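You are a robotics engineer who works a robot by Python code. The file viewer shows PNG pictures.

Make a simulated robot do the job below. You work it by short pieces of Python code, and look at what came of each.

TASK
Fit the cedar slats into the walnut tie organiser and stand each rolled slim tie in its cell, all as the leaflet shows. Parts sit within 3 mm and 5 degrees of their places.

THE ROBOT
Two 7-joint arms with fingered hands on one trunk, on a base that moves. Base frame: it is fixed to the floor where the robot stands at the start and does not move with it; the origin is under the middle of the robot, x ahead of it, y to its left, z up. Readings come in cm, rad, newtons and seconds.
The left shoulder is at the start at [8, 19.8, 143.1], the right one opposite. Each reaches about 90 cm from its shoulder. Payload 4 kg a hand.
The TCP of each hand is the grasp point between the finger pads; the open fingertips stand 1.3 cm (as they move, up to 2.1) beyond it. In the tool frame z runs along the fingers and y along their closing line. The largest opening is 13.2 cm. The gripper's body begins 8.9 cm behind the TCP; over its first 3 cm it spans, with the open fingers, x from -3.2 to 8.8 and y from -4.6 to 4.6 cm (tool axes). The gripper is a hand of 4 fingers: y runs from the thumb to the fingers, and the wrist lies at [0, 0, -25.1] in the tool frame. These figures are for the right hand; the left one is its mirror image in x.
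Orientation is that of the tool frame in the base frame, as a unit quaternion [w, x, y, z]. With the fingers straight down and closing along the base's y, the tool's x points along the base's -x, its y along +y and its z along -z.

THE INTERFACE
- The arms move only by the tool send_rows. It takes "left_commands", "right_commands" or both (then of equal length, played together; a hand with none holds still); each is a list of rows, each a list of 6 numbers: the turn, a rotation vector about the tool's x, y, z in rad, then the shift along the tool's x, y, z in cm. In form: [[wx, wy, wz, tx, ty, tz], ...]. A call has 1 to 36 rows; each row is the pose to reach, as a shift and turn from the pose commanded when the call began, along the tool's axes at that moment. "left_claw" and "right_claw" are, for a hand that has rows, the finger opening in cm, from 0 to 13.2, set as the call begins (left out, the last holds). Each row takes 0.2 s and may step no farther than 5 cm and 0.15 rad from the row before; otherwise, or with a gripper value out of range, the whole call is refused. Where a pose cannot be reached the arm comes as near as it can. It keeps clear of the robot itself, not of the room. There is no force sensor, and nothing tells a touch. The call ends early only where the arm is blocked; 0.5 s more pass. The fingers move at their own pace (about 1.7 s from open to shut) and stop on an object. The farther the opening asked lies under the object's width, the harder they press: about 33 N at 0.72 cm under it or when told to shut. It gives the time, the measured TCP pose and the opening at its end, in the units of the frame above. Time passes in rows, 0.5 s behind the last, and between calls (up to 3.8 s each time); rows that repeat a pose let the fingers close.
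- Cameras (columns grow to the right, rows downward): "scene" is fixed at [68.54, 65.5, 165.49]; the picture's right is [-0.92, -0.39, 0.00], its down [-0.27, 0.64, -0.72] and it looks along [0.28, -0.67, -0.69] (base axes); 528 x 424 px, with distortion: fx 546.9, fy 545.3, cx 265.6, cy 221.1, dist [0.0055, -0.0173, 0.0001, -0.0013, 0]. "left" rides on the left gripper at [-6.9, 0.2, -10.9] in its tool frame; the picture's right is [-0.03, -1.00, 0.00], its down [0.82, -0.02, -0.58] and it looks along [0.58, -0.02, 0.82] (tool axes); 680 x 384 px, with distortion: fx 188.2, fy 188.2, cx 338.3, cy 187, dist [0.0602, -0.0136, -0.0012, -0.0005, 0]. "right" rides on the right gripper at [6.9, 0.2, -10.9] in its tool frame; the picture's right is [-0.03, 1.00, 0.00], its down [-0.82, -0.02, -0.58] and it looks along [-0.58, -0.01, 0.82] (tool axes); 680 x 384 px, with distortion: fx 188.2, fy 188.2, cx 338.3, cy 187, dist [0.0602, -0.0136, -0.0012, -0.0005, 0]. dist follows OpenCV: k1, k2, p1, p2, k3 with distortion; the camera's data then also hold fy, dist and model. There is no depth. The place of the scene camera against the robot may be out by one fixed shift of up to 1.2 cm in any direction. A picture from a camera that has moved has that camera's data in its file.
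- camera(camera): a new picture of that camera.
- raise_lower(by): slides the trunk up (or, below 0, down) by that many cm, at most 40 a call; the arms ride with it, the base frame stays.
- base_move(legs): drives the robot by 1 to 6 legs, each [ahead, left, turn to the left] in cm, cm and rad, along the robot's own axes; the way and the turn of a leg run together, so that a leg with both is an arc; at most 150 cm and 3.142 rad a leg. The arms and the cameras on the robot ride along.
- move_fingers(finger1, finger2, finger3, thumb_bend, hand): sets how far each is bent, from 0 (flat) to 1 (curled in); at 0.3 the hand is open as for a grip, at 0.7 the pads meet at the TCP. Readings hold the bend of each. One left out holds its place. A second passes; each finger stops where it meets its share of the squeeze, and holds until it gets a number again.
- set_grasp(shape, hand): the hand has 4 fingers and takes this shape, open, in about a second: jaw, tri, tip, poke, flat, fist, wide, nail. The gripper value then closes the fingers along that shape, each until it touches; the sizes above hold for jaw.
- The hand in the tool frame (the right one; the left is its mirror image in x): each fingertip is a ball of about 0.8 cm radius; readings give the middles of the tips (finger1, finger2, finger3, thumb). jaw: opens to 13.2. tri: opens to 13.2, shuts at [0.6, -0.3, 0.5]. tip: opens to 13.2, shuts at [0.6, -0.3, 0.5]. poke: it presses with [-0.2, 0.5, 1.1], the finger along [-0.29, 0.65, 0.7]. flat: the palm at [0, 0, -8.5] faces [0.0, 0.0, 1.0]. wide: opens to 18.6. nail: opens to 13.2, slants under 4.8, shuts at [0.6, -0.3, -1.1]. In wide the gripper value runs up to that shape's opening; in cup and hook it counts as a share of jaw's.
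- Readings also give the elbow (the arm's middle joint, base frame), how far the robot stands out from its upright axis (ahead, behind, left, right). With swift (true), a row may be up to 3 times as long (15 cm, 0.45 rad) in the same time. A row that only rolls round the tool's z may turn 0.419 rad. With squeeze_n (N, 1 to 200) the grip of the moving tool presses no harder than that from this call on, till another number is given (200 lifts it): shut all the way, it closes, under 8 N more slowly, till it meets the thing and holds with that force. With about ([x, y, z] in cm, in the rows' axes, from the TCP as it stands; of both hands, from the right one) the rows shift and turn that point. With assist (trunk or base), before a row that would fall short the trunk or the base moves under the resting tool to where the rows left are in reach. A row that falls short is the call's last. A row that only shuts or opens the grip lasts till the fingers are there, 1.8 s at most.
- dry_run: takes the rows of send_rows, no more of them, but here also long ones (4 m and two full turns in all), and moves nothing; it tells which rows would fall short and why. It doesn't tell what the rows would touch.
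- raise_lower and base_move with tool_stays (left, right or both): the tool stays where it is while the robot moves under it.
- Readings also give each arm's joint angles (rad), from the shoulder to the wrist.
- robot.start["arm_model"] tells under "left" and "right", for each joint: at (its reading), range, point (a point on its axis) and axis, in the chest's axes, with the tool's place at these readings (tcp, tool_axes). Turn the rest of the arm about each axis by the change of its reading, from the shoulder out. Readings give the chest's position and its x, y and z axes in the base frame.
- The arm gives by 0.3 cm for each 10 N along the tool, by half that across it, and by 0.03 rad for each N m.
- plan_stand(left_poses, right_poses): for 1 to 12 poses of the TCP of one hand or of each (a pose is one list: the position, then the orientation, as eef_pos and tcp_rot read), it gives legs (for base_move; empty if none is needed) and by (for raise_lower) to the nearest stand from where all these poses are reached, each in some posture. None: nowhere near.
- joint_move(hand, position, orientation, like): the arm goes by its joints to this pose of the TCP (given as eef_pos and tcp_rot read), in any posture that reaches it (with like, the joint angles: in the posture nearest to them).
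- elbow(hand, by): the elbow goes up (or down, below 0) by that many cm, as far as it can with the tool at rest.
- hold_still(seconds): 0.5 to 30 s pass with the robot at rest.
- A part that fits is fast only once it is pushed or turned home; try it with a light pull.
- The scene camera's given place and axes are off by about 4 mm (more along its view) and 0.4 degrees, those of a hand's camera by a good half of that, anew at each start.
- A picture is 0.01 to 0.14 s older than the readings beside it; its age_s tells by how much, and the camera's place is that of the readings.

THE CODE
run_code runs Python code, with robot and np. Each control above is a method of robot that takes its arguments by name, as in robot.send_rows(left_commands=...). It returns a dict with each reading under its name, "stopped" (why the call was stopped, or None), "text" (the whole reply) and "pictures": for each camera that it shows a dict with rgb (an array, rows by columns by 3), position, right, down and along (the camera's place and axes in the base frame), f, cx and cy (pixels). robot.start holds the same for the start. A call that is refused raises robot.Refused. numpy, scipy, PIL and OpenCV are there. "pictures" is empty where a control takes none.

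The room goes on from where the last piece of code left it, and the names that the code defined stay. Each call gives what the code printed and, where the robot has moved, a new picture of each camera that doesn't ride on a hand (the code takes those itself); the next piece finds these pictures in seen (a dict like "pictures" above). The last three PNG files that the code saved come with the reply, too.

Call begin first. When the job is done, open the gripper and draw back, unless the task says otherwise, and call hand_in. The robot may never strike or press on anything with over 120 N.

Request:
begin()

```text
The code runs in /workdir/runs/start0.
time: 0.0
left_eef_pos: [57.55, 15.87, 101.77]
left_tcp_rot: [0.0, 0.0, 1.0, 0.0]
left_opening: 13.18
left_shape: jaw
left_bend: [0.3, 0.3, 0.3, 0.3]
left_fingertips: [[-1.8, 7.42, 0.49], [1.77, 7.43, 0.44], [1.77, -7.46, 0.46], [-1.75, -7.36, 0.47]]
left_joint angles: [-0.079, 0.667, -0.227, 1.611, 1.892, 2.812, -2.742]
left_elbow: [28.65, 18.01, 116.17]
right_eef_pos: [37.26, -26.86, 101.9]
right_tcp_rot: [0.0, -0.001, 1.0, -0.001]
right_opening: 13.18
right_shape: jaw
right_bend: [0.3, 0.3, 0.3, 0.3]
right_fingertips: [[1.82, 7.38, 0.53], [-1.8, 7.37, 0.46], [-1.82, -7.36, 0.51], [1.82, -7.41, 0.46]]
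right_joint angles: [0.239, -0.7, 1.22, 1.487, 1.133, -2.681, -0.679]
right_elbow: [8.59, -19.69, 117.36]
trunk travel left (down, up): [-84.0, 0.0]
robot x, y, heading: [-0.05, -0.04, 0.003]
stands out: [67.1, 27.5, 27.5, 35.2]
chest position: [0.29, -0.09, 142.99]
chest axes: [[1.0, 0.0, -0.0021], [0.0, 1.0, 0.0002], [0.0021, -0.0002, 1.0]]
at 0 s; pictures: scene
```

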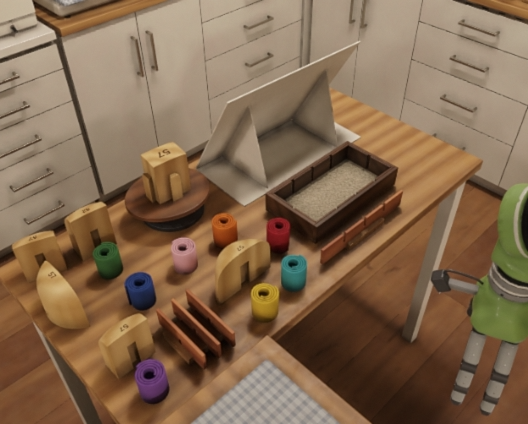

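```python
from PIL import Image
import json
print({k:(v if k not in('pictures','text') else '...') for k,v in robot.start.items()})
sc=robot.start['pictures']['scene']
print({k:v for k,v in sc.items() if k!='rgb'})
Image.fromarray(sc['rgb']).resize((1584,1272),Image.LANCZOS).save('scene.png')
for c in ['left','right']:
    r=robot.camera(camera=c)
    p=r['pictures'][c]
    print({k:v for k,v in p.items() if k!='rgb'})
    Image.fromarray(p['rgb']).resize((1360,768),Image.LANCZOS).save(c+'.png')
```

```text
{'stopped': None, 'text': '...', 'time': 0.0, 'left_eef_pos': [57.55, 15.87, 101.77], 'left_tcp_rot': [0.0, 0.0, 1.0, 0.0], 'left_opening': 13.18, 'left_shape': 'jaw', 'left_bend': [0.3, 0.3, 0.3, 0.3], 'left_fingertips': [[-1.8, 7.42, 0.49], [1.77, 7.43, 0.44], [1.77, -7.46, 0.46], [-1.75, -7.36, 0.47]], 'left_joint angles': [-0.079, 0.667, -0.227, 1.611, 1.892, 2.812, -2.742], 'left_elbow': [28.65, 18.01, 116.17], 'right_eef_pos': [37.26, -26.86, 101.9], 'right_tcp_rot': [0.0, -0.001, 1.0, -0.001], 'right_opening': 13.18, 'right_shape': 'jaw', 'right_bend': [0.3, 0.3, 0.3, 0.3], 'right_fingertips': [[1.82, 7.38, 0.53], [-1.8, 7.37, 0.46], [-1.82, -7.36, 0.51], [1.82, -7.41, 0.46]], 'right_joint angles': [0.239, -0.7, 1.22, 1.487, 1.133, -2.681, -0.679], 'right_elbow': [8.59, -19.69, 117.36], 'trunk travel left (down, up)': [-84.0, 0.0], 'robot x, y, heading': [-0.05, -0.04, 0.003], 'stands out': [67.1, 27.5, 27.5, 35.2], 'chest position': [0.29, -0.09, 142.99], 'chest axes': [[1.0, 0.0, -0.0021], [0.0, 1.0, 0.0002], [0.0021, -0.0002, 1.0]], 'pictures': '...', 'arm_model': {'left': {'at': [-0.07924, 0.66672, -0.22637, 1.61007, 1.89211, 2.81225, -2.74104], 'range': [[-1.8675, 1.8675], [-1.15192, 2.16421], [-0.45379, 1.65806], [0.03491, 2.56563], [-2.86234, 2.86234],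 [-2.86234, 2.86234], [-3.00197, 3.00197]], 'point': [[7.68, 19.79, 10.03], [7.7, 19.79, 0.03], [18.08, 18.96, -13.15], [28.49, 18.14, -26.78], [38.78, 17.32, -25.45], [57.11, 15.86, -15.84], [57.14, 15.86, -22.84]], 'axis': [[-0.0021, 0.0002, 1.0], [-0.0791, -0.9969, 0.0001], [-0.0791, -0.9969, 0.0001], [-0.0791, -0.9969, 0.0001], [-0.8834, 0.0701, -0.4634], [-0.7997, 0.3378, 0.4963], [-0.0045, 0.0008, 1.0]], 'slides': [False, False, False, False, False, False, False], 'tcp': [57.22, 15.84, -40.97], 'tool_axes': [[-1.0, -0.0003, -0.0045], [-0.0003, 1.0, -0.0008], [0.0045, -0.0008, -1.0]]}, 'right': {'at': [0.23894, -0.6997, 1.22033, 1.48754, 1.13202, -2.68135, -0.67806], 'range': [[-1.8675, 1.8675], [-1.15192, 2.16421], [-0.45379, 1.65806], [0.03491, 2.56563], [-2.86234, 2.86234], [-2.86234, 2.86234], [-3.00197, 3.00197]], 'point': [[7.68, -19.72, 10.04], [7.7, -19.72, 0.03], [-2.78, -17.16, -12.84], [8.4, -19.88, -25.59], [18.47, -22.34, -24.69], [36.71, -26.78, -15.86], [36.74, -26.79, -22.86]], 'axis': [[0.0021, -0.0002, -1.0], [-0.2367, -0.9716, -0.0003], [-0.2367, -0.9716, -0.0003], [-0.2367, -0.9716, -0.0003], [0.8792, -0.2143, 0.4256], [0.6768, -0.5434, -0.4966], [0.0041, -0.0015, -1.0]], 'slides': [False, False, False, False, False, False, False], 'tcp': [36.82, -26.82, -41.0], 'tool_axes': [[-1.0, -0.0009, -0.0041], [-0.0009, 1.0, -0.0015], [0.0041, -0.0015, -1.0]]}}}
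{'position': array([ 68.54,  65.5 , 165.49]), 'right': array([-0.9223, -0.3864,  0.    ]), 'down': array([-0.2664,  0.6359, -0.7244]), 'along': array([ 0.2799, -0.6681, -0.6894]), 'f': 546.9, 'cx': 265.6, 'cy': 221.1, 'fy': 545.3, 'dist': array([ 0.0055, -0.0173,  0.0001, -0.0013,  0.    ]), 'model': 'radial', 'age_s': 0.034}
{'position': array([ 64.58,  15.93, 112.83]), 'right': array([ 2.640e-02, -9.997e-01, -5.000e-04]), 'down': array([-0.8158, -0.0219,  0.5779]), 'along': array([-0.5777, -0.0148, -0.8161]), 'f': 188.2, 'cx': 338.3, 'cy': 187.0, 'fy': 188.2, 'dist': array([ 0.0602, -0.0136, -0.0012, -0.0005,  0.    ]), 'model': 'radial', 'age_s': 0.038}
{'position': array([ 30.2 , -26.68, 112.82]), 'right': array([ 0.0228,  0.9997, -0.0012]), 'down': array([ 0.8155, -0.018 ,  0.5785]), 'along': array([ 0.5784, -0.0142, -0.8157]), 'f': 188.2, 'cx': 338.3, 'cy': 187.0, 'fy': 188.2, 'dist': array([ 0.0602, -0.0136, -0.0012, -0.0005,  0.    ]), 'model': 'radial', 'age_s': 0.016}
at 0 s; pictures: scene.png, left.png, right.png
```

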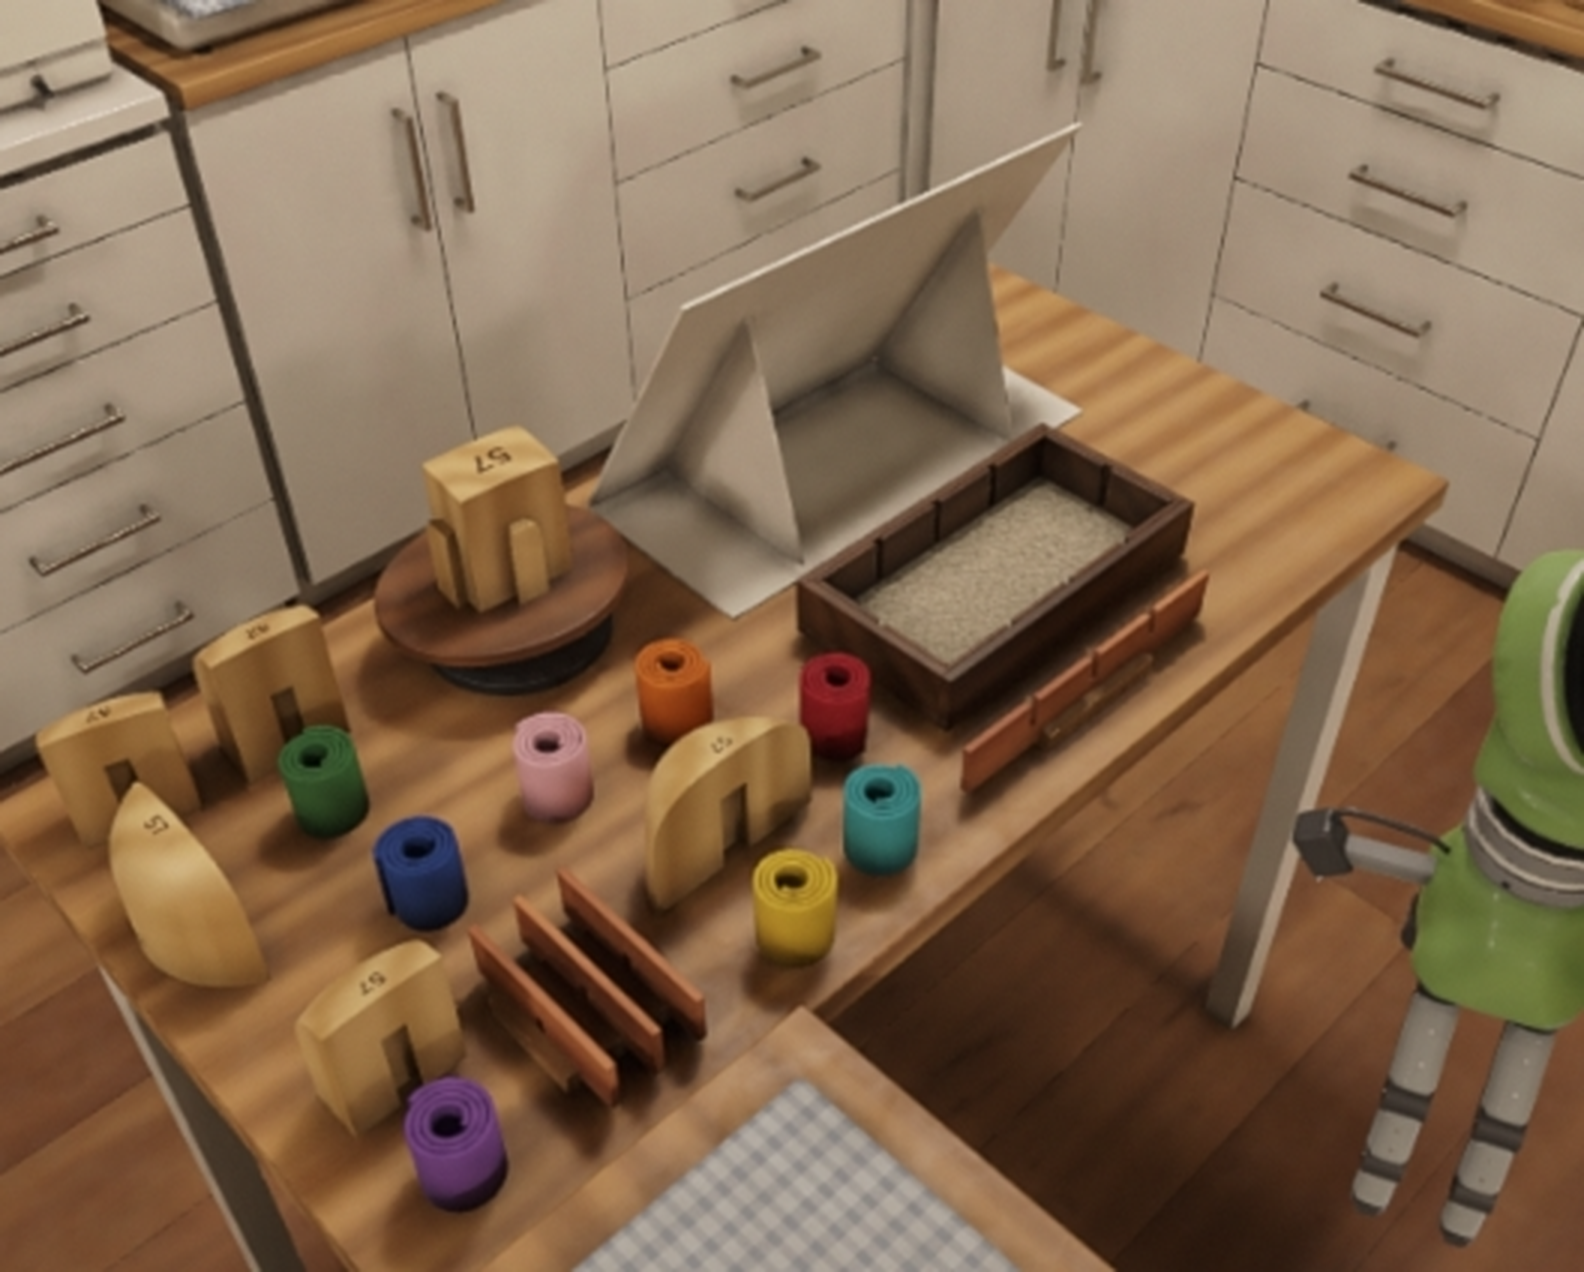

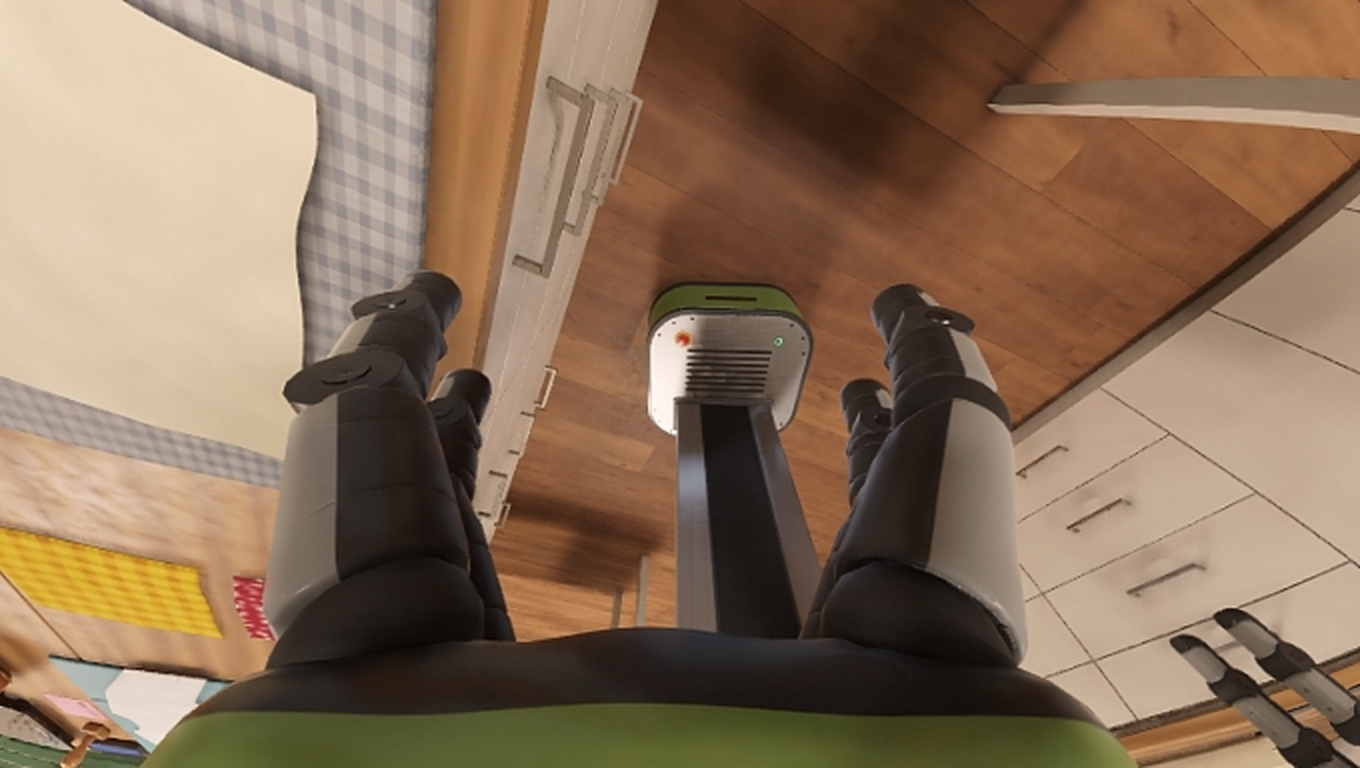

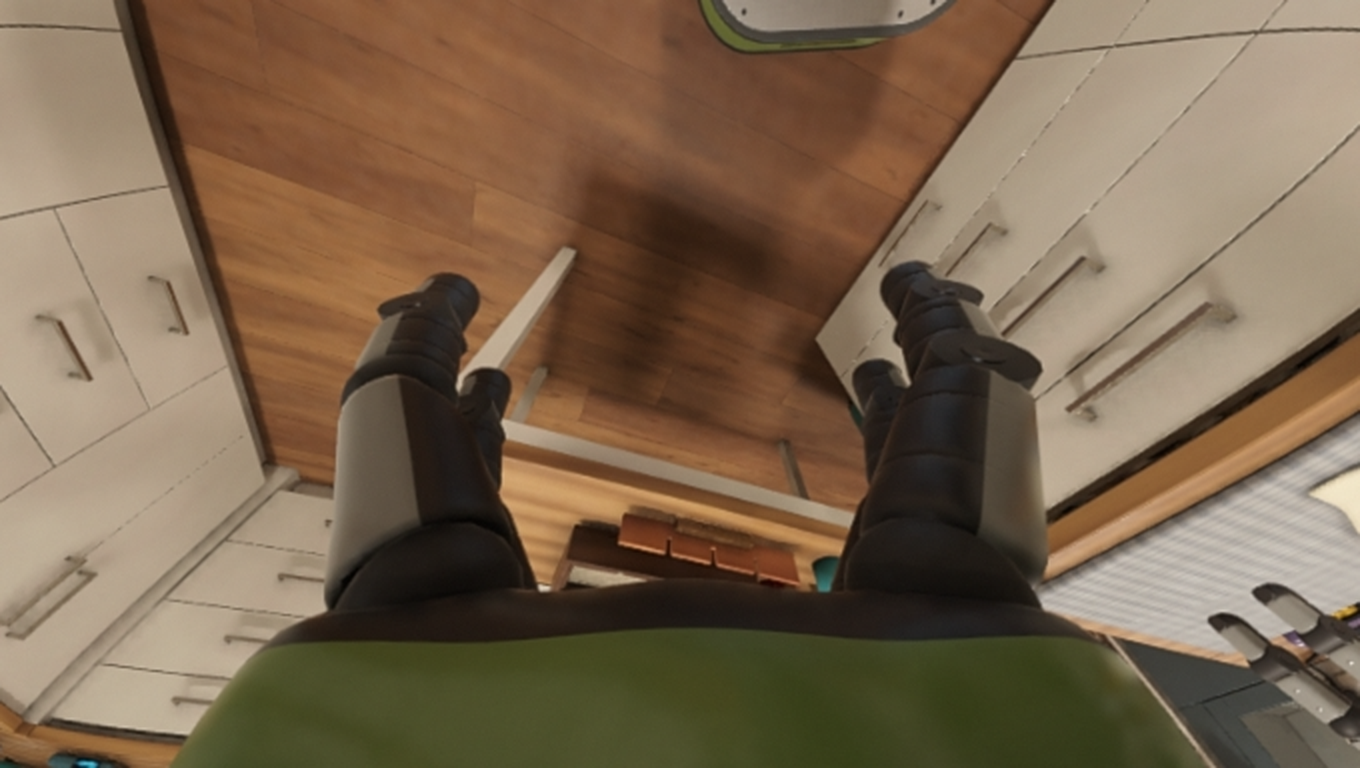

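```python
import cv2
from scipy.spatial.transform import Rotation as Rot
np.set_printoptions(precision=2,suppress=True,linewidth=160)
def Kof(p): return np.array([[p['f'],0,p['cx']],[0,p.get('fy',p['f']),p['cy']],[0,0,1.]])
def Rof(p):
    M=np.array([p['right'],p['down'],p['along']],float)
    u,s,v=np.linalg.svd(M); return u@v
def ray(p,uv):
    q=cv2.undistortPointsIter(np.array(uv,float).reshape(-1,1,2),Kof(p),np.array(p['dist'],float),None,None,(3,100,1e-9)).reshape(-1,2)
    d=np.c_[q,np.ones(len(q))]@Rof(p)
    return d/np.linalg.norm(d,axis=1)[:,None]
def bp(p,uv,z):
    d=ray(p,uv);o=np.array(p['position'],float)
    r=o+d*((z-o[2])/d[:,2])[:,None]
    return r[0] if np.ndim(uv)==1 else r
def proj(p,X):
    Xc=(np.array(X,float).reshape(-1,3)-p['position'])@Rof(p).T
    uv,_=cv2.projectPoints(Xc,np.zeros(3),np.zeros(3),Kof(p),np.array(p['dist'],float))
    uv=uv.reshape(-1,2)
    return uv[0] if np.ndim(X)==1 else uv
def tri(obs):
    A=np.zeros((3,3));b=np.zeros(3)
    for p,uv in obs:
        d=ray(p,uv)[0];M=np.eye(3)-np.outer(d,d);A+=M;b+=M@p['position']
    X=np.linalg.solve(A,b)
    return X,[float(np.round(np.linalg.norm(proj(p,X)-uv),2)) for p,uv in obs]
R0=robot.camera(camera='right')['pictures']['right'];L0=robot.camera(camera='left')['pictures']['left']
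S0=sc
print('leg foot',bp(S0,[1230/3,1025/3],0),bp(R0,[570/2,250/2],0),bp(L0,[990/2,105/2],0))
print(tri([(S0,[1208/3,572/3]),(R0,[617/2,543/2])]))
print(tri([(S0,[963/3,752/3]),(R0,[800/2,584/2])]))
for z in [70,75,80]:
    print(z)
    for n,uv in dict(tc1=(1447,485),tc2=(995,268),tc3=(0,820),tedge=(830,1005),tedge2=(340,1250),lf1=(592,502),lf2=(735,615),lf3=(1080,410),box=(948,730),purple=(458,1175)).items():
        print(n,bp(S0,np.array(uv)/3,z))
print('counter',bp(S0,[803/3,1008/3],90),bp(S0,[1115/3,1270/3],90),bp(S0,[470/3,1270/3],90))
print('cab floor',bp(S0,[310/3,590/3],0),bp(S0,[1500/3,590/3],0),bp(S0,[0,780/3],0))
print('R floor',bp(R0,[[65,0],[132,235],[410,170],[520,0]],0))
print('L floor',bp(L0,[[680,85],[505,218]],0))
```

```text
leg foot [ 64.11 -57.14   0.  ] [ 64.66 -59.07   0.  ] [ 64.33 -58.07  -0.  ]
(array([ 76.69, -35.24,  84.54]), [2.56, 2.51])
(array([87.92, -9.75, 84.52]), [2.03, 1.48])
70
tc1 [ 59.63 -73.85  70.  ]
tc2 [111.75 -95.73  70.  ]
tc3 [156.82  12.63  70.  ]
tedge [91.89  3.8  70.  ]
tedge2 [112.89  31.99  70.  ]
lf1 [133.62 -39.97  70.  ]
lf2 [114.64 -30.6   70.  ]
lf3 [ 95.32 -72.36  70.  ]
box [ 92.98 -24.52  70.  ]
purple [108.87  24.86  70.  ]
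75
tc1 [ 60.09 -66.55  75.  ]
tc2 [109.49 -87.29  75.  ]
tc3 [152.19  15.4   75.  ]
tedge [90.67  7.04 75.  ]
tedge2 [110.57  33.74  75.  ]
lf1 [130.21 -34.44  75.  ]
lf2 [112.23 -25.57  75.  ]
lf3 [ 93.91 -65.14  75.  ]
box [ 91.7  -19.81  75.  ]
purple [106.76  26.98  75.  ]
80
tc1 [ 60.56 -59.26  80.  ]
tc2 [107.23 -78.85  80.  ]
tc3 [147.57  18.16  80.  ]
tedge [89.44 10.27 80.  ]
tedge2 [108.25  35.5   80.  ]
lf1 [126.81 -28.92  80.  ]
lf2 [109.81 -20.54  80.  ]
lf3 [ 92.51 -57.92  80.  ]
box [ 90.42 -15.1   80.  ]
purple [104.65  29.11  80.  ]
counter [88.29 17.48 90.  ] [68.7  25.52 90.  ] [97.27 37.46 90.  ]
cab floor [210.88 -81.13   0.  ] [  42.35 -151.77    0.  ] [226.63 -31.78   0.  ]
R floor [[  12.69 -140.      0.  ]
 [ 156.43 -204.31    0.  ]
 [  97.03   20.79    0.  ]
 [  16.83   49.07    0.  ]]
L floor [[  52.96 -159.61    0.  ]
 [ -42.22 -120.07   -0.  ]]
at 0 s; pictures: none, as the robot has not moved
```

```python
TH=-0.394
RW=Rot.from_euler('z',TH).as_matrix()   # W->base
def toW(X): return np.array(X,float)@RW
def toB(X): return np.array(X,float)@RW.T
def camW(p):
    q=dict(p)
    for k in['position','right','down','along']: q[k]=toW(p[k])
    return q
SW=camW(S0)
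def bpv(p,uv,ax,val):
    d=ray(p,uv)[0];o=p['position'];return o+d*(val-o[ax])/d[ax]
print(bpv(SW,[683/3,308/3],1,22),bpv(SW,[1080/3,125/3],1,-18))
for n,uv in dict(purple=(452,1115),blue=(418,842),green=(316,752),pink=(550,738),orange=(672,662),red=(836,675),teal=(882,788),yellow=(794,875)).items():
    print(n,bp(SW,np.array(uv)/3,85))
print('box',bp(SW,np.array([[800,582],[1045,425],[1193,505],[950,682]])/3,85))
print('slats',bp(SW,np.array([[475,932],[615,1070],[518,900],[660,1035],[562,872],[703,1003],[963,752],[1208,572]])/3,84.5))
last={}
def upd(r):
    for k,v in r.items():
        if k not in('pictures','text'): last[k]=v
    return r
upd(robot.start)
def q2R(q): return Rot.from_quat([q[1],q[2],q[3],q[0]]).as_matrix()
def R2q(R):
    q=Rot.from_matrix(R).as_quat();return [q[3],q[0],q[1],q[2]]
def pose(h): return toW(last[h+'_eef_pos']),RW.T@q2R(last[h+'_tcp_rot'])
print(pose('left'),pose('right'))
r=robot.hold_still(seconds=0.5);print(r['text'])
```

```text
[114.92  22.   104.52] [111.55 -18.   105.8 ]
purple [85.87 66.28 85.  ]
blue [103.46  56.14  85.  ]
green [114.83  56.39  85.  ]
pink [104.8  44.4  85. ]
orange [104.61  33.53  85.  ]
red [95.46 26.19 85.  ]
teal [85.82 31.73 85.  ]
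yellow [84.67 41.   85.  ]
box [[104.41  20.9   85.  ]
 [104.3   -8.01  85.  ]
 [ 89.15  -7.85  85.  ]
 [ 89.32  21.    85.  ]]
slats [[95.49 57.67 84.5 ]
 [82.02 57.88 84.5 ]
 [95.61 54.29 84.5 ]
 [81.98 54.53 84.5 ]
 [95.44 50.95 84.5 ]
 [81.87 51.28 84.5 ]
 [84.5  25.09 84.5 ]
 [83.81 -2.42 84.5 ]]
(array([ 47.05,  36.75, 101.77]), array([[-0.92, -0.38,  0.  ],
       [-0.38,  0.92,  0.  ],
       [ 0.  ,  0.  , -1.  ]])) (array([ 44.72, -10.5 , 101.9 ]), array([[-0.92, -0.39,  0.  ],
       [-0.39,  0.92, -0.  ],
       [ 0.  , -0.  , -1.  ]]))
time: 0.5
left_eef_pos: [57.56, 15.89, 101.77]
left_tcp_rot: [0.0, 0.0, 1.0, 0.0]
left_opening: 13.18
left_shape: jaw
left_bend: [0.3, 0.3, 0.3, 0.3]
left_fingertips: [[-1.8, 7.42, 0.49], [1.77, 7.43, 0.44], [1.77, -7.46, 0.46], [-1.75, -7.36, 0.47]]
left_joint angles: [-0.079, 0.668, -0.227, 1.609, 1.89, 2.813, -2.742]
left_elbow: [28.87, 17.99, 116.28]
right_eef_pos: [37.23, -26.82, 101.94]
right_tcp_rot: [-0.001, -0.001, 1.0, 0.0]
right_opening: 13.18
right_shape: jaw
right_bend: [0.3, 0.3, 0.3, 0.3]
right_fingertips: [[1.82, 7.38, 0.53], [-1.8, 7.37, 0.46], [-1.82, -7.36, 0.51], [1.82, -7.41, 0.46]]
right_joint angles: [0.237, -0.702, 1.225, 1.485, 1.134, -2.684, -0.675]
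right_elbow: [8.7, -19.67, 117.58]
trunk travel left (down, up): [-84.0, 0.0]
robot x, y, heading: [-0.05, -0.04, 0.003]
stands out: [67.1, 27.5, 27.5, 35.1]
chest position: [0.29, -0.09, 142.99]
chest axes: [[1.0, 0.0, -0.0021], [0.0, 1.0, 0.0002], [0.0021, -0.0002, 1.0]]
at 1 s; pictures: scene
```

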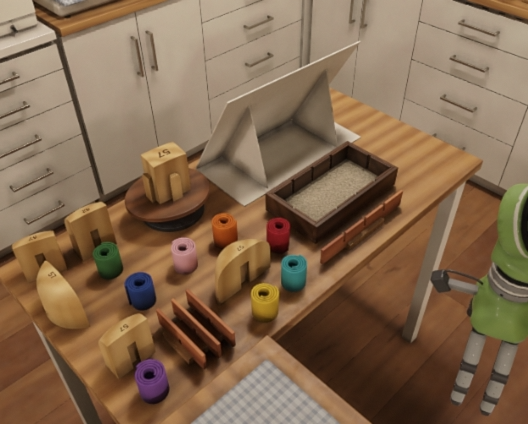

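```python
def Rdown(yaw=0.0):
    # fingers down; yaw 0: tool x=-u, y=+v
    return Rot.from_euler('z',yaw).as_matrix()@np.diag([-1.,1,-1])
cmd={}
def sync(h=None):
    for k in ([h] if h else ['left','right']): cmd[k]=pose(k)
sync()
def rows_to(h,wps,step=3.0,astep=0.1):
    p0,R0=cmd[h];pa,Ra=p0,R0;rows=[];ps=[]
    for p,R in wps:
        p=np.array(p,float) if p is not None else pa
        R=R if R is not None else Ra
        rv=Rot.from_matrix(Ra.T@R).as_rotvec()
        n=int(max(1,np.ceil(np.linalg.norm(p-pa)/step-1e-6),np.ceil(np.linalg.norm(rv)/astep)))
        for i in range(1,n+1):
            ps.append((pa+(p-pa)*i/n,Ra@Rot.from_rotvec(rv*i/n).as_matrix()))
        pa,Ra=p,R
    return ps
def mkrows(h,ps):
    p0,R0=cmd[h]
    return [list(map(float,np.r_[Rot.from_matrix(R0.T@R).as_rotvec(),R0.T@(p-p0)])) for p,R in ps]
def st(h):
    p,R=pose(h);e=Rot.from_matrix(R@cmd[h][1].T).as_rotvec()
    return f"{h} p={p} err={p-cmd[h][0]} rerr={np.degrees(e)} open={last[h+'_opening']} q={last[h+'_joint angles']} elb={toW(last[h+'_elbow'])} chestz={last['chest position'][2]}"
def path(h,wps,step=3.0,astep=0.1,claw=None,quiet=False,hold=0,**kw):
    ps=rows_to(h,wps,step,astep); ps+= [ps[-1]]*hold
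    while ps:
        ch=ps[:36];ps=ps[36:]
        a={h+'_commands':mkrows(h,ch)}
        if claw is not None:a[h+'_claw']=float(claw)
        r=upd(robot.send_rows(**a,**kw))
        cmd[h]=ch[-1]
        if r['stopped']:
            print('STOPPED',r['stopped']);print(st(h));sync(h);return r
    if not quiet: print(st(h))
    return r
def go(h,p=None,R=None,**kw): return path(h,[(p,R)],**kw)
def dry(h,wps):
    r=robot.dry_run(**{h+'_commands':mkrows(h,[(np.array(p,float),R) for p,R in wps])});print(r['text']);return r
shots={}
def snap(c,name=None,s=2):
    p=camW(robot.camera(camera=c)['pictures'][c])
    if name:
        shots[name]=p
        im=Image.fromarray(p['rgb']);im.resize((im.width*s,im.height*s),Image.LANCZOS).save(name+'.png')
    return p
def base(): 
    x,y,t=last['robot x, y, heading'];return np.r_[toW([x,y,0])[:2],t-TH]
def drive(legs,**kw):
    r=upd(robot.base_move(legs=legs,**kw));sync();print('base',base(),r['stopped']);return r
go('left',toW([50,18,112]))
go('right',toW([30,-30,112]))
drive([[0,0,-0.397]])
drive([[42,13,0]])
print(st('left'));print(st('right'))
snap('left','l');snap('right','r');
```

```text
STOPPED stopped in row 5 (left hand): the arm was blocked; the commanded pose is now the measured one
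left p=[ 46.29  36.75 102.77] err=[ 7.03  0.94 -9.23] rerr=[ 0.13 -0.32  0.  ] open=13.18 q=[-0.075, 0.782, -0.483, 1.777, 1.822, 2.885, -2.815] elb=[ 19.09  27.54 116.44] chestz=143.34
right p=[ 43.95 -11.53 103.46] err=[ 4.74  4.65 -8.54] rerr=[ 0.   -0.   -0.11] open=13.18 q=[0.264, -0.723, 1.223, 1.55, 1.251, -2.815, -0.583] elb=[ 15.26 -14.97 117.88] chestz=143.34
base [ 0.01  0.37 -0.01] None
base [41.65 12.54 -0.01] None
left p=[ 99.06  28.34 102.75] err=[0. 0. 0.] rerr=[0. 0. 0.] open=13.18 q=[-0.075, 0.78, -0.483, 1.78, 1.822, 2.887, -2.815] elb=[ 70.13  30.73 116.31] chestz=143.2
right p=[ 77.82 -14.77 103.4 ] err=[0. 0. 0.] rerr=[0. 0. 0.] open=13.18 q=[0.264, -0.723, 1.223, 1.548, 1.253, -2.815, -0.581] elb=[ 49.49  -7.21 117.69] chestz=143.2
at 10 s; pictures: scene, l.png, r.png
```

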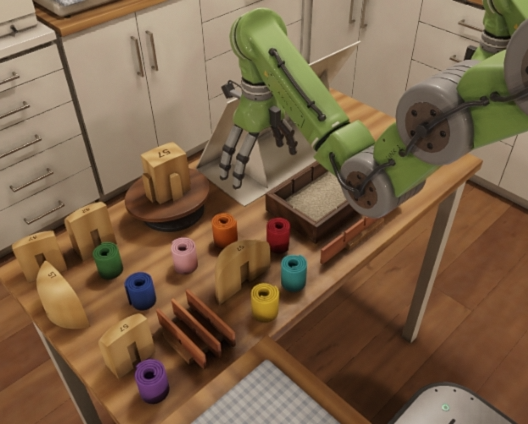

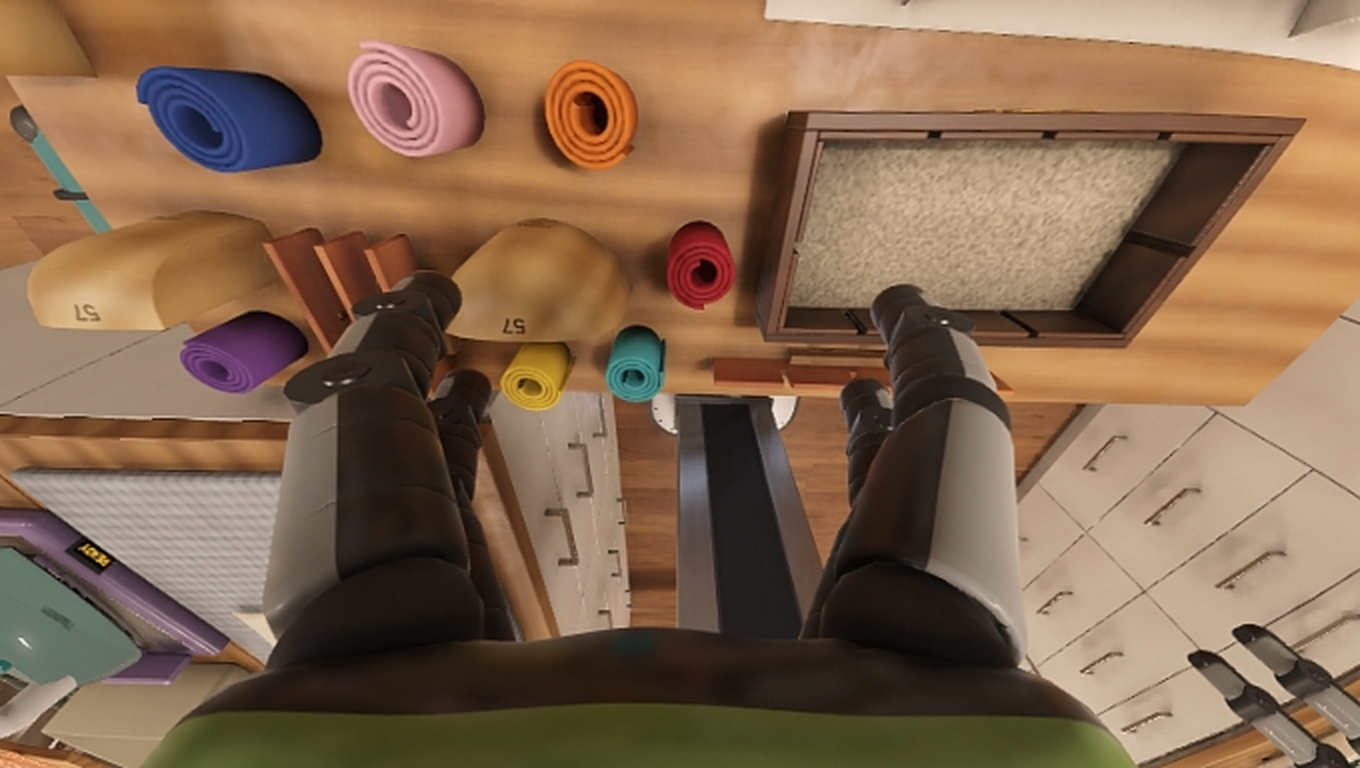

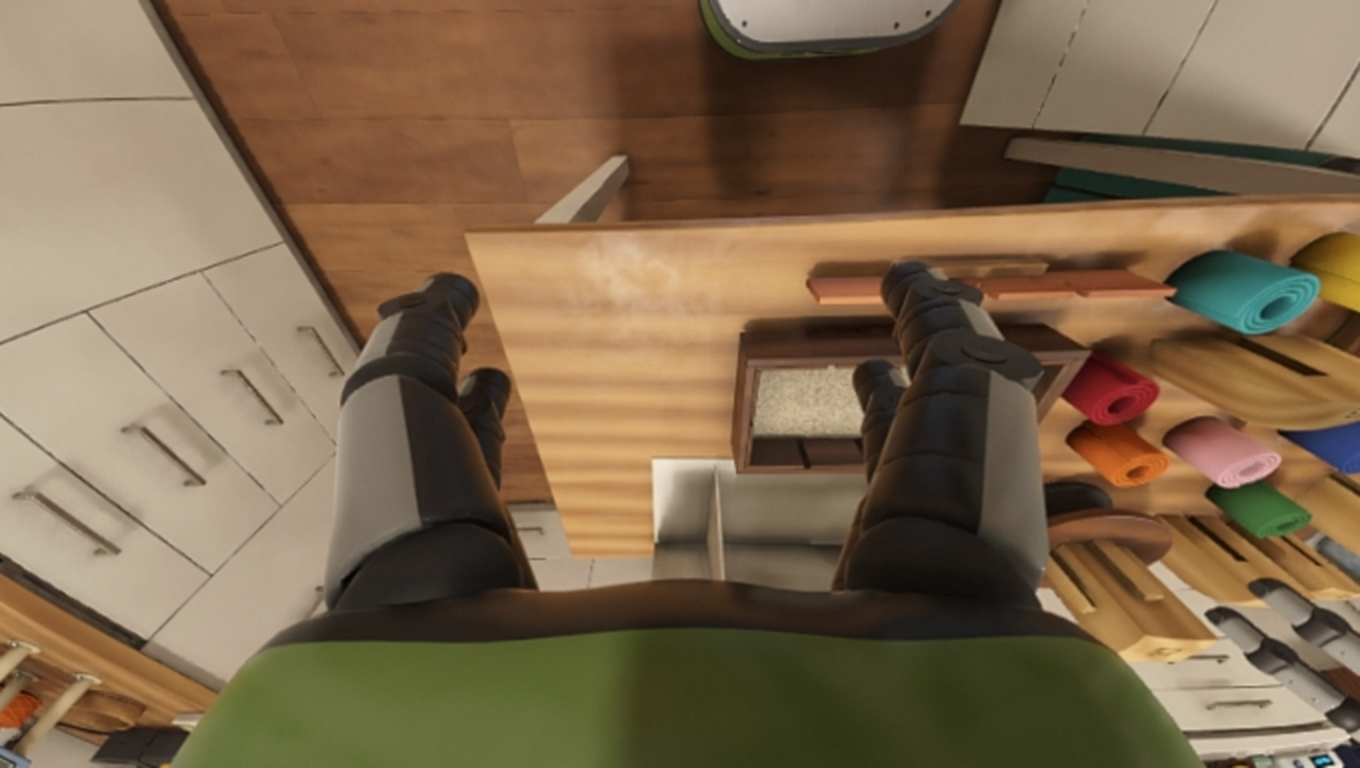

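```python
class Halt(Exception): pass
def path(h,wps,step=3.0,astep=0.1,claw=None,quiet=False,hold=0,tol=0.8,**kw):
    ps=rows_to(h,wps,step,astep); ps+= [ps[-1]]*hold
    while ps:
        ch=ps[:36];ps=ps[36:]
        a={h+'_commands':mkrows(h,ch)}
        if claw is not None:a[h+'_claw']=float(claw)
        r=upd(robot.send_rows(**a,**kw))
        cmd[h]=ch[-1]
        p,R=pose(h)
        if r['stopped'] or np.linalg.norm(p-cmd[h][0])>tol or Rot.from_matrix(R@cmd[h][1].T).magnitude()>0.06:
            print(r['text']);print(st(h));sync(h);raise Halt(str(r['stopped']))
    if not quiet: print(st(h))
    return r
AM=robot.start['arm_model']
def fk(h,q,full=False):
    m=AM[h];R=np.eye(3);t=np.zeros(3);pts=[]
    for i in range(7):
        a=np.array(m['axis'][i]);a=a/np.linalg.norm(a);c=np.array(m['point'][i])
        pts.append(R@c+t)
        Ri=Rot.from_rotvec(a*(q[i]-m['at'][i])).as_matrix()
        t=t+R@(c-Ri@c);R=R@Ri
    p=R@np.array(m['tcp'])+t;Rt=R@np.array(m['tool_axes']).T
    return (p,Rt,np.array(pts)) if full else (p,Rt)
def chest(): return toW(last['chest position']),RW.T@np.array(last['chest axes']).T
for h in['left','right']:
    c,C=chest();p,R=fk(h,last[h+'_joint angles']);print(c+C@p,pose(h)[0],np.degrees(Rot.from_matrix(C@R@pose(h)[1].T).as_rotvec()))
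from scipy.optimize import least_squares
def ik(h,p,R,q0,ch=None,wreg=0.02,margin=0.06):
    c,C=ch if ch is not None else chest()
    pl=C.T@(np.array(p)-c);Rl=C.T@R
    rg=np.array(AM[h]['range']);lo=rg[:,0]+margin;hi=rg[:,1]-margin
    q0=np.clip(q0,lo+1e-3,hi-1e-3)
    def f(q):
        a,B=fk(h,q);return np.r_[a-pl,20*Rot.from_matrix(B@Rl.T).as_rotvec(),wreg*(q-q0)]
    s=least_squares(f,q0,bounds=(lo,hi),max_nfev=60)
    return s.x,np.linalg.norm(s.fun[:6])
def iks(h,p,R,ch=None,n=12,seed=0):
    rg=np.array(AM[h]['range']);rs=np.random.RandomState(seed);out=[]
    c,C=ch if ch is not None else chest()
    for i in range(n):
        q,e=ik(h,p,R,rs.uniform(rg[:,0],rg[:,1])*0.8,ch)
        if e<0.1: out.append((q,c+C@fk(h,q,True)[2][3]))
    return out
for q,e in iks('left',[99,28,112],Rdown()): print(q,e)
print()
for q,e in iks('left',[95,28,83],Rdown()): print(q,e)
dry('left',[([99,28,112],Rdown())]);
```

```text
[ 98.86  28.2  102.73] [ 99.06  28.34 102.75] [-0.04 -0.2  -0.04]
[ 77.63 -14.97 103.27] [ 77.82 -14.77 103.4 ] [ 0.15 -0.01 -0.13]
[-0.08  0.14  1.44  0.34  2.18  2.47 -2.45] [ 69.18  30.62 130.22]
[-0.08  0.15  1.58  0.09  0.85 -2.31  2.5 ] [ 68.69  30.66 132.87]
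[-0.08  0.14  1.49  0.26  0.92 -2.42  2.58] [ 69.    30.63 131.07]
[-0.08  0.15  1.58  0.09  0.85 -2.31  2.5 ] [ 68.69  30.66 132.87]
[-0.08  0.14  1.52  0.21  0.89 -2.38  2.55] [ 68.88  30.65 131.68]
[-0.08  0.15  1.58  0.09  0.85 -2.31  2.5 ] [ 68.69  30.66 132.87]
[-0.08  0.15  1.58  0.09  0.85 -2.31  2.5 ] [ 68.69  30.66 132.87]

[-0.09  0.05  0.92  0.33  0.45 -1.54  2.12] [ 66.75  30.7  119.89]
[-0.09  0.21  0.29  1.    0.57 -1.82  2.24] [ 64.95  30.87 113.83]
[-0.09  0.07  0.74  0.58  0.5  -1.65  2.16] [ 65.84  30.79 117.4 ]
[-0.09  0.29  0.12  1.12  0.59 -1.85  2.25] [ 64.82  30.88 113.09]
[-0.09  0.05  0.91  0.34  0.46 -1.55  2.12] [ 66.68  30.71 119.72]
[-0.09  0.07  0.75  0.57  0.5  -1.65  2.16] [ 65.88  30.78 117.5 ]
left hand would fall short: row 1 (row 1: joint 3, 6 at its end (1 is at the shoulder); short by 9.3 cm and 0.0 rad; another posture of the arm reaches the last pose; with assist the robot looks for a place from which the rows are in reach)
left fingertips at the last pose, as now bent (base frame): [[106.4, -5.8, 111.6], [103.1, -4.5, 111.6], [97.4, -18.1, 111.6], [100.7, -19.5, 111.6]]
at 10 s; pictures: scene
```

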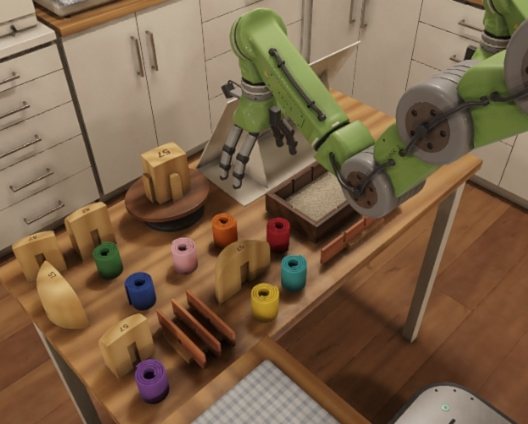

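```python
r=upd(robot.elbow(hand='left',by=14));print(r['stopped']);sync();print(st('left'))
r=upd(robot.elbow(hand='right',by=8));print(r['stopped']);sync();print(st('right'))
dry('left',[([99,28,110],Rdown())]);
dry('left',[([99,28,110],Rdown()),([106,18,110],Rdown())]);
dry('right',[([72,-25,104],Rdown())]);
print(bp(camW(L0),[[340,200],[386,200],[340,315],[400,315]],25))
```

```text
None
left p=[ 99.01  28.32 102.77] err=[0. 0. 0.] rerr=[0. 0. 0.] open=13.18 q=[-0.075, 0.78, -0.483, 1.778, 1.822, 2.885, -2.813] elb=[ 70.03  30.75 116.4 ] chestz=143.38
None
right p=[ 77.65 -14.95 103.31] err=[0. 0. 0.] rerr=[0. 0. 0.] open=13.18 q=[0.264, -0.721, 1.223, 1.548, 1.253, -2.815, -0.583] elb=[ 49.49  -7.21 117.69] chestz=143.26
left hand would fall short: row 1 (row 1: joint 3, 6 at its end (1 is at the shoulder); short by 7.3 cm and 0.0 rad; another posture of the arm reaches the last pose; with assist the robot looks for a place from which the rows are in reach)
left fingertips at the last pose, as now bent (base frame): [[106.6, -5.9, 109.6], [103.3, -4.5, 109.6], [97.6, -18.2, 109.6], [100.9, -19.6, 109.6]]
left hand would fall short: row 1, 2 (row 1: joint 3, 6 at its end (1 is at the shoulder); short by 7.3 cm and 0.0 rad; another posture of the arm reaches the last pose; with assist the robot looks for a place from which the rows are in reach)
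left fingertips at the last pose, as now bent (base frame): [[109.2, -17.8, 109.6], [105.9, -16.5, 109.6], [100.2, -30.1, 109.6], [103.5, -31.5, 109.6]]
right hand would fall short: row 1 (row 1: the arm would meet the robot's body; short by 8.3 cm and 0.0 rad; no clear posture reaches the last pose from here; it does with the base 7.1 cm ahead and 7.1 to the left; it does with the tool turned by [-0.244, 0.105, 0.0] rad about the base axes; with assist the robot looks for a place from which the rows are in reach)
right fingertips at the last pose, as now bent (base frame): [[58.2, -43.1, 103.8], [61.5, -44.5, 103.8], [55.8, -58.2, 103.8], [52.5, -56.8, 103.8]]
[[ -11.61    9.32   25.  ]
 [  -0.33  -15.82   25.  ]
 [-154.16  -55.31   25.  ]
 [-127.23 -112.24   25.  ]]
at 11 s; pictures: scene
```

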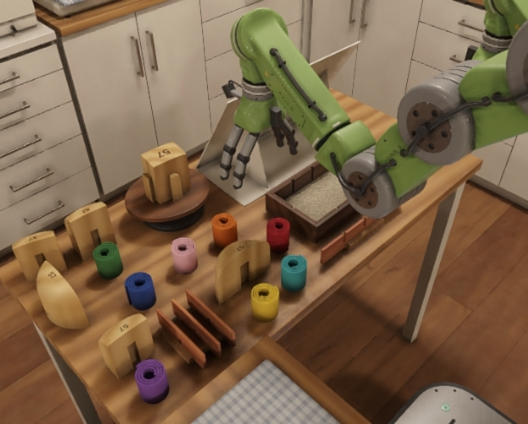

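```python
drive([[-22,-5,0]])
def jmove(h,p,R,like=None):
    a=dict(hand=h,position=[float(x) for x in toB(p)],orientation=[float(x) for x in R2q(RW@R)])
    if like is not None:a['like']=[float(x) for x in like]
    r=upd(robot.joint_move(**a));cmd[h]=(np.array(p,float),R)
    print(r['stopped'],st(h))
    if r['stopped'] or np.linalg.norm(pose(h)[0]-p)>0.8: sync(h);raise Halt(r['text'])
b=base();tp=np.array([b[0]+58,b[1]+16,112])
q,e=ik('left',tp,Rdown(),np.array([-0.08,0.14,1.44,0.34,2.18,2.47,-2.45]));print(q,e)
c,C=chest();q0=np.array(last['left_joint angles'])
for s in np.linspace(0,1,6): print(c+C@fk('left',q0+(q-q0)*s)[0])
jmove('left',tp,Rdown(),q)
```

```text
base [19.82  7.81 -0.01] None
[-0.06  0.2   1.38  0.33  2.2   2.45 -2.44] 3.952083896786053e-06
[ 76.62  23.39 102.97]
[ 78.75  23.48 103.28]
[ 80.07  23.57 104.57]
[ 80.42  23.66 106.62]
[ 79.68  23.75 109.19]
[ 77.83  23.81 112.  ]
None left p=[ 81.15  23.6  106.28] err=[ 3.33 -0.21 -5.72] rerr=[ 0.31  0.18 -0.61] open=13.18 q=[-0.068, 0.949, -0.485, 1.602, 1.813, 2.889, -2.827] elb=[ 52.51  25.52 119.96] chestz=143.16
Traceback (most recent call last):
  File "code7", line 13, in <module>
    jmove('left',tp,Rdown(),q)
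    ~~~~~^^^^^^^^^^^^^^^^^^^^^
  File "code7", line 8, in jmove
    if r['stopped'] or np.linalg.norm(pose(h)[0]-p)>0.8: sync(h);raise Halt(r['text'])
                                                                 ^^^^^^^^^^^^^^^^^^^^^
Halt: time: 16.0
left_eef_pos: [83.99, -9.36, 106.28]
left_tcp_rot: [-0.001, 0.201, 0.98, 0.003]
left_opening: 13.18
left_shape: jaw
left_bend: [0.3, 0.3, 0.3, 0.3]
left_fingertips: [[-1.8, 7.42, 0.49], [1.77, 7.43, 0.44], [1.77, -7.46, 0.46], [-1.75, -7.36, 0.47]]
left_joint angles: [-0.068, 0.949, -0.485, 1.602, 1.813, 2.889, -2.827]
left_elbow: [58.28, 3.41, 119.96]
right_eef_pos: [43.9, -39.84, 103.32]
right_tcp_rot: [0.0, 0.199, 0.98, 0.001]
right_opening: 13.18
right_shape: jaw
right_bend: [0.3, 0.3, 0.3, 0.3]
right_fingertips: [[1.82, 7.38, 0.53], [-1.8, 7.37, 0.46], [-1.82, -7.36, 0.51], [1.82, -7.41, 0.46]]
right_joint angles: [0.264, -0.723, 1.222, 1.55, 1.253, -2.817, -0.581]
right_elbow: [21.11, -21.76, 117.61]
trunk travel left (down, up): [-84.3, -0.3]
robot x, y, heading: [21.31, -0.4, -0.403]
stands out: [70.6, 27.5, 27.5, 35.6]
chest position: [21.64, -0.52, 143.16]
chest axes: [[0.9199, -0.3922, -0.0022], [0.3922, 0.9199, 0.0002], [0.002, -0.0011, 1.0]]
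at 16 s; pictures: scene
```

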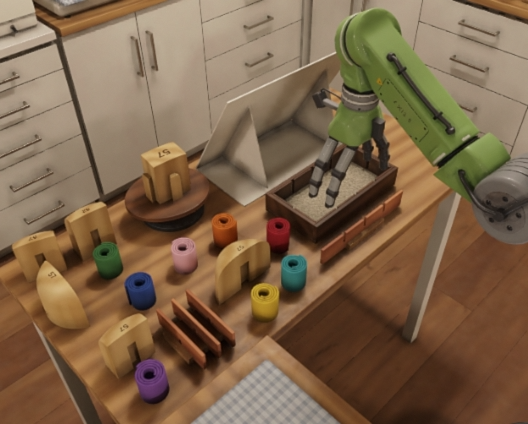

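```python
go('left',[80,23.6,99],Rdown())
r=upd(robot.elbow(hand='left',by=12));print(r['text'][:300]);sync();print(st('left'))
dry('left',[([80,23.6,110],Rdown())]);
```

```text
time: 17.3
left_eef_pos: [81.38, -8.14, 104.86]
left_tcp_rot: [0.031, 0.192, 0.981, -0.011]
left_opening: 13.18
left_shape: jaw
left_bend: [0.3, 0.3, 0.3, 0.3]
left_fingertips: [[-1.8, 7.42, 0.49], [1.77, 7.43, 0.44], [1.77, -7.46, 0.46], [-1.75, -7.36, 0.47]]
left_joint angles: [-0.065, 0.803, -0.482, 1.812, 1.827, 2.883, -2.805]
left_elbow: [54.94, 5.03, 116.93]
right_eef_pos: [43.91, -39.83, 103.32]
right_tcp_rot: [0.0, 0.199, 0.98, 0.001]
right_opening: 13.18
right_shape: jaw
right_bend: [0.3, 0.3, 0.3, 0.3]
right_fingertips: [[1.82, 7.38, 0.53], [-1.8, 7.37, 0.46], [-1.82, -7.36, 0.51], [1.82, -7.41, 0.46]]
right_joint angles: [0.264, -0.721, 1.222, 1.548, 1.253, -2.817, -0.581]
right_elbow: [21.11, -21.76, 117.61]
left joints allow a turn about the tool's z of: [0.0, 0.0]
trunk travel left (down, up): [-84.3, -0.3]
robot x, y, heading: [21.31, -0.4, -0.403]
stands out: [67.0, 27.5, 27.5, 35.6]
chest position: [21.62, -0.5, 143.17]
chest axes: [[0.9199, -0.3922, -0.002], [0.3922, 0.9199, 0.0001], [0.0018, -0.0009, 1.0]]
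left p=[ 78.27  23.72 104.86] err=[-1.73  0.12  5.86] rerr=[-0.54 -3.73  0.43] open=13.18 q=[-0.065, 0.803, -0.482, 1.812, 1.827, 2.883, -2.805] elb=[ 48.8   25.74 116.93] chestz=143.17
Traceback (most recent call last):
  File "code8", line 2, in <module>
    go('left',[80,23.6,99],Rdown())
    ~~^^^^^^^^^^^^^^^^^^^^^^^^^^^^^
  File "code4", line 38, in go
    def go(h,p=None,R=None,**kw): return path(h,[(p,R)],**kw)
                                         ~~~~^^^^^^^^^^^^^^^^
  File "code5", line 13, in path
    print(r['text']);print(st(h));sync(h);raise Halt(str(r['stopped']))
                                          ^^^^^^^^^^^^^^^^^^^^^^^^^^^^^
Halt: None
at 17 s; pictures: scene
```

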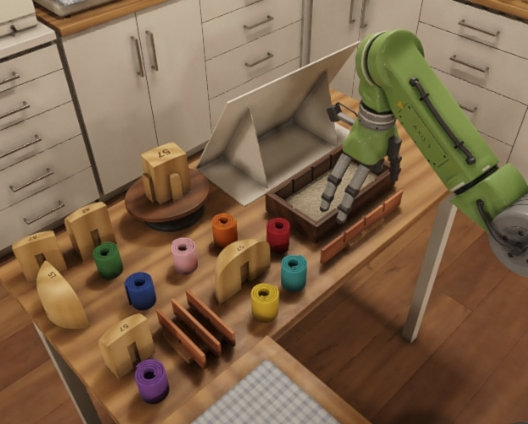

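```python
for h in['left','right']:
    r=robot.dry_run(**{h+'_commands':[[0,0,0,0,0,0]]});print(r['text']);print(r.keys())
    p,R=pose(h);print(toB(p+np.array(last[h+'_fingertips'])@R.T))
```

```text
every row is in reach
left fingertips at the last pose, as now bent (base frame): [[85.9, -2.0, 104.5], [82.5, -0.6, 104.3], [76.9, -14.3, 104.4], [80.3, -15.7, 104.7]]
dict_keys(['stopped', 'text', 'every row is in reach', 'left fingertips at the last pose, as now bent (base frame)', 'pictures'])
[[ 85.87  -1.96 104.42]
 [ 82.57  -0.61 104.23]
 [ 76.96 -14.4  104.36]
 [ 80.25 -15.63 104.58]]
every row is in reach
right fingertips at the last pose, as now bent (base frame): [[45.1, -32.2, 103.1], [48.4, -33.6, 103.1], [42.6, -47.2, 103.1], [39.3, -45.8, 103.1]]
dict_keys(['stopped', 'text', 'every row is in reach', 'right fingertips at the last pose, as now bent (base frame)', 'pictures'])
[[ 45.11 -32.32 102.81]
 [ 48.44 -33.74 102.87]
 [ 42.72 -47.32 102.79]
 [ 39.34 -45.94 102.85]]
at 17 s; pictures: scene
```

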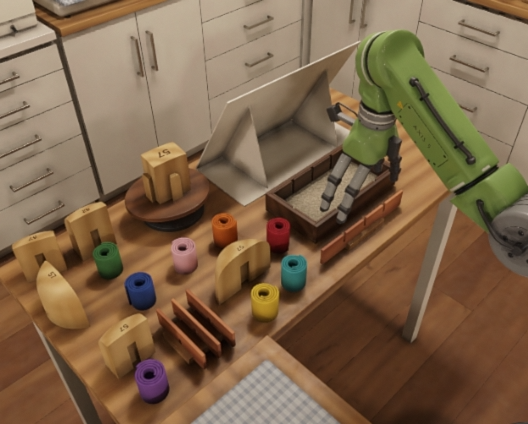

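```python
sync()
go('left',[78,23.6,97],Rdown())
r=upd(robot.elbow(hand='left',by=12));print([l for l in r['text'].split('\n') if not l.startswith(('left_','right_'))]);sync();print(st('left'))
dry('left',[([80,23.6,110],Rdown())]);
```

```text
left p=[78.24 23.62 97.37] err=[0.24 0.02 0.37] rerr=[-0.   -0.   -0.02] open=13.18 q=[-0.07, 0.723, -0.386, 1.566, 2.197, 2.445, -2.436] elb=[ 48.36  26.01 116.19] chestz=143.17
['time: 21.1', 'trunk travel left (down, up): [-84.2, -0.3]', 'robot x, y, heading: [21.31, -0.4, -0.403]', 'stands out: [67.7, 27.5, 27.5, 35.6]', 'chest position: [21.63, -0.51, 143.16]', 'chest axes: [[0.9199, -0.3922, -0.0021], [0.3922, 0.9199, 0.0002], [0.0018, -0.001, 1.0]]']
left p=[78.22 23.62 97.32] err=[0. 0. 0.] rerr=[0. 0. 0.] open=13.18 q=[-0.07, 0.749, -0.433, 1.583, 2.204, 2.436, -2.431] elb=[ 48.03  25.76 115.99] chestz=143.16
every row is in reach
left fingertips at the last pose, as now bent (base frame): [[87.2, -2.7, 109.3], [83.9, -1.3, 109.3], [78.2, -15.0, 109.3], [81.5, -16.4, 109.3]]
at 21 s; pictures: scene
```

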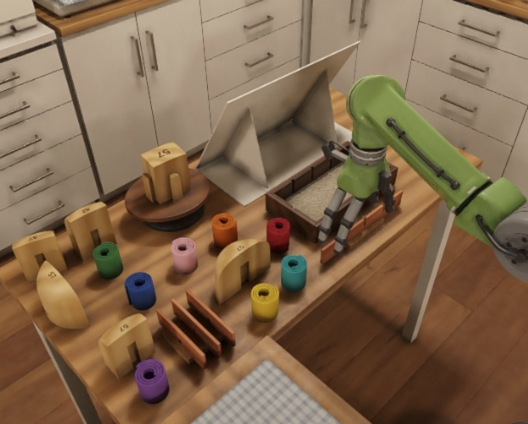

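```python
tp=np.array([76,23.6,98])
q,e=ik('left',tp,Rdown(),np.array([-0.07,0.0,1.2,0.5,2.4,2.1,-2.3]));print(q,e)
c,C=chest();q0=np.array(last['left_joint angles'])
for s in np.linspace(0,1,6): print(c+C@fk('left',q0+(q-q0)*s)[0])
jmove('left',tp,Rdown(),q)
```

```text
[-0.07  0.03  1.14  0.51  2.44  2.08 -2.19] 3.7293307042220637e-06
[78.06 23.62 97.33]
[78.73 23.65 96.22]
[78.87 23.66 95.78]
[78.47 23.66 95.96]
[77.51 23.64 96.72]
[76.  23.6 98. ]
None left p=[76.21 23.56 98.45] err=[ 0.21 -0.04  0.45] rerr=[0.14 0.49 0.09] open=13.18 q=[-0.072, 0.723, -0.48, 1.721, 2.084, 2.59, -2.546] elb=[ 46.65  25.76 115.42] chestz=143.16
at 24 s; pictures: scene
```

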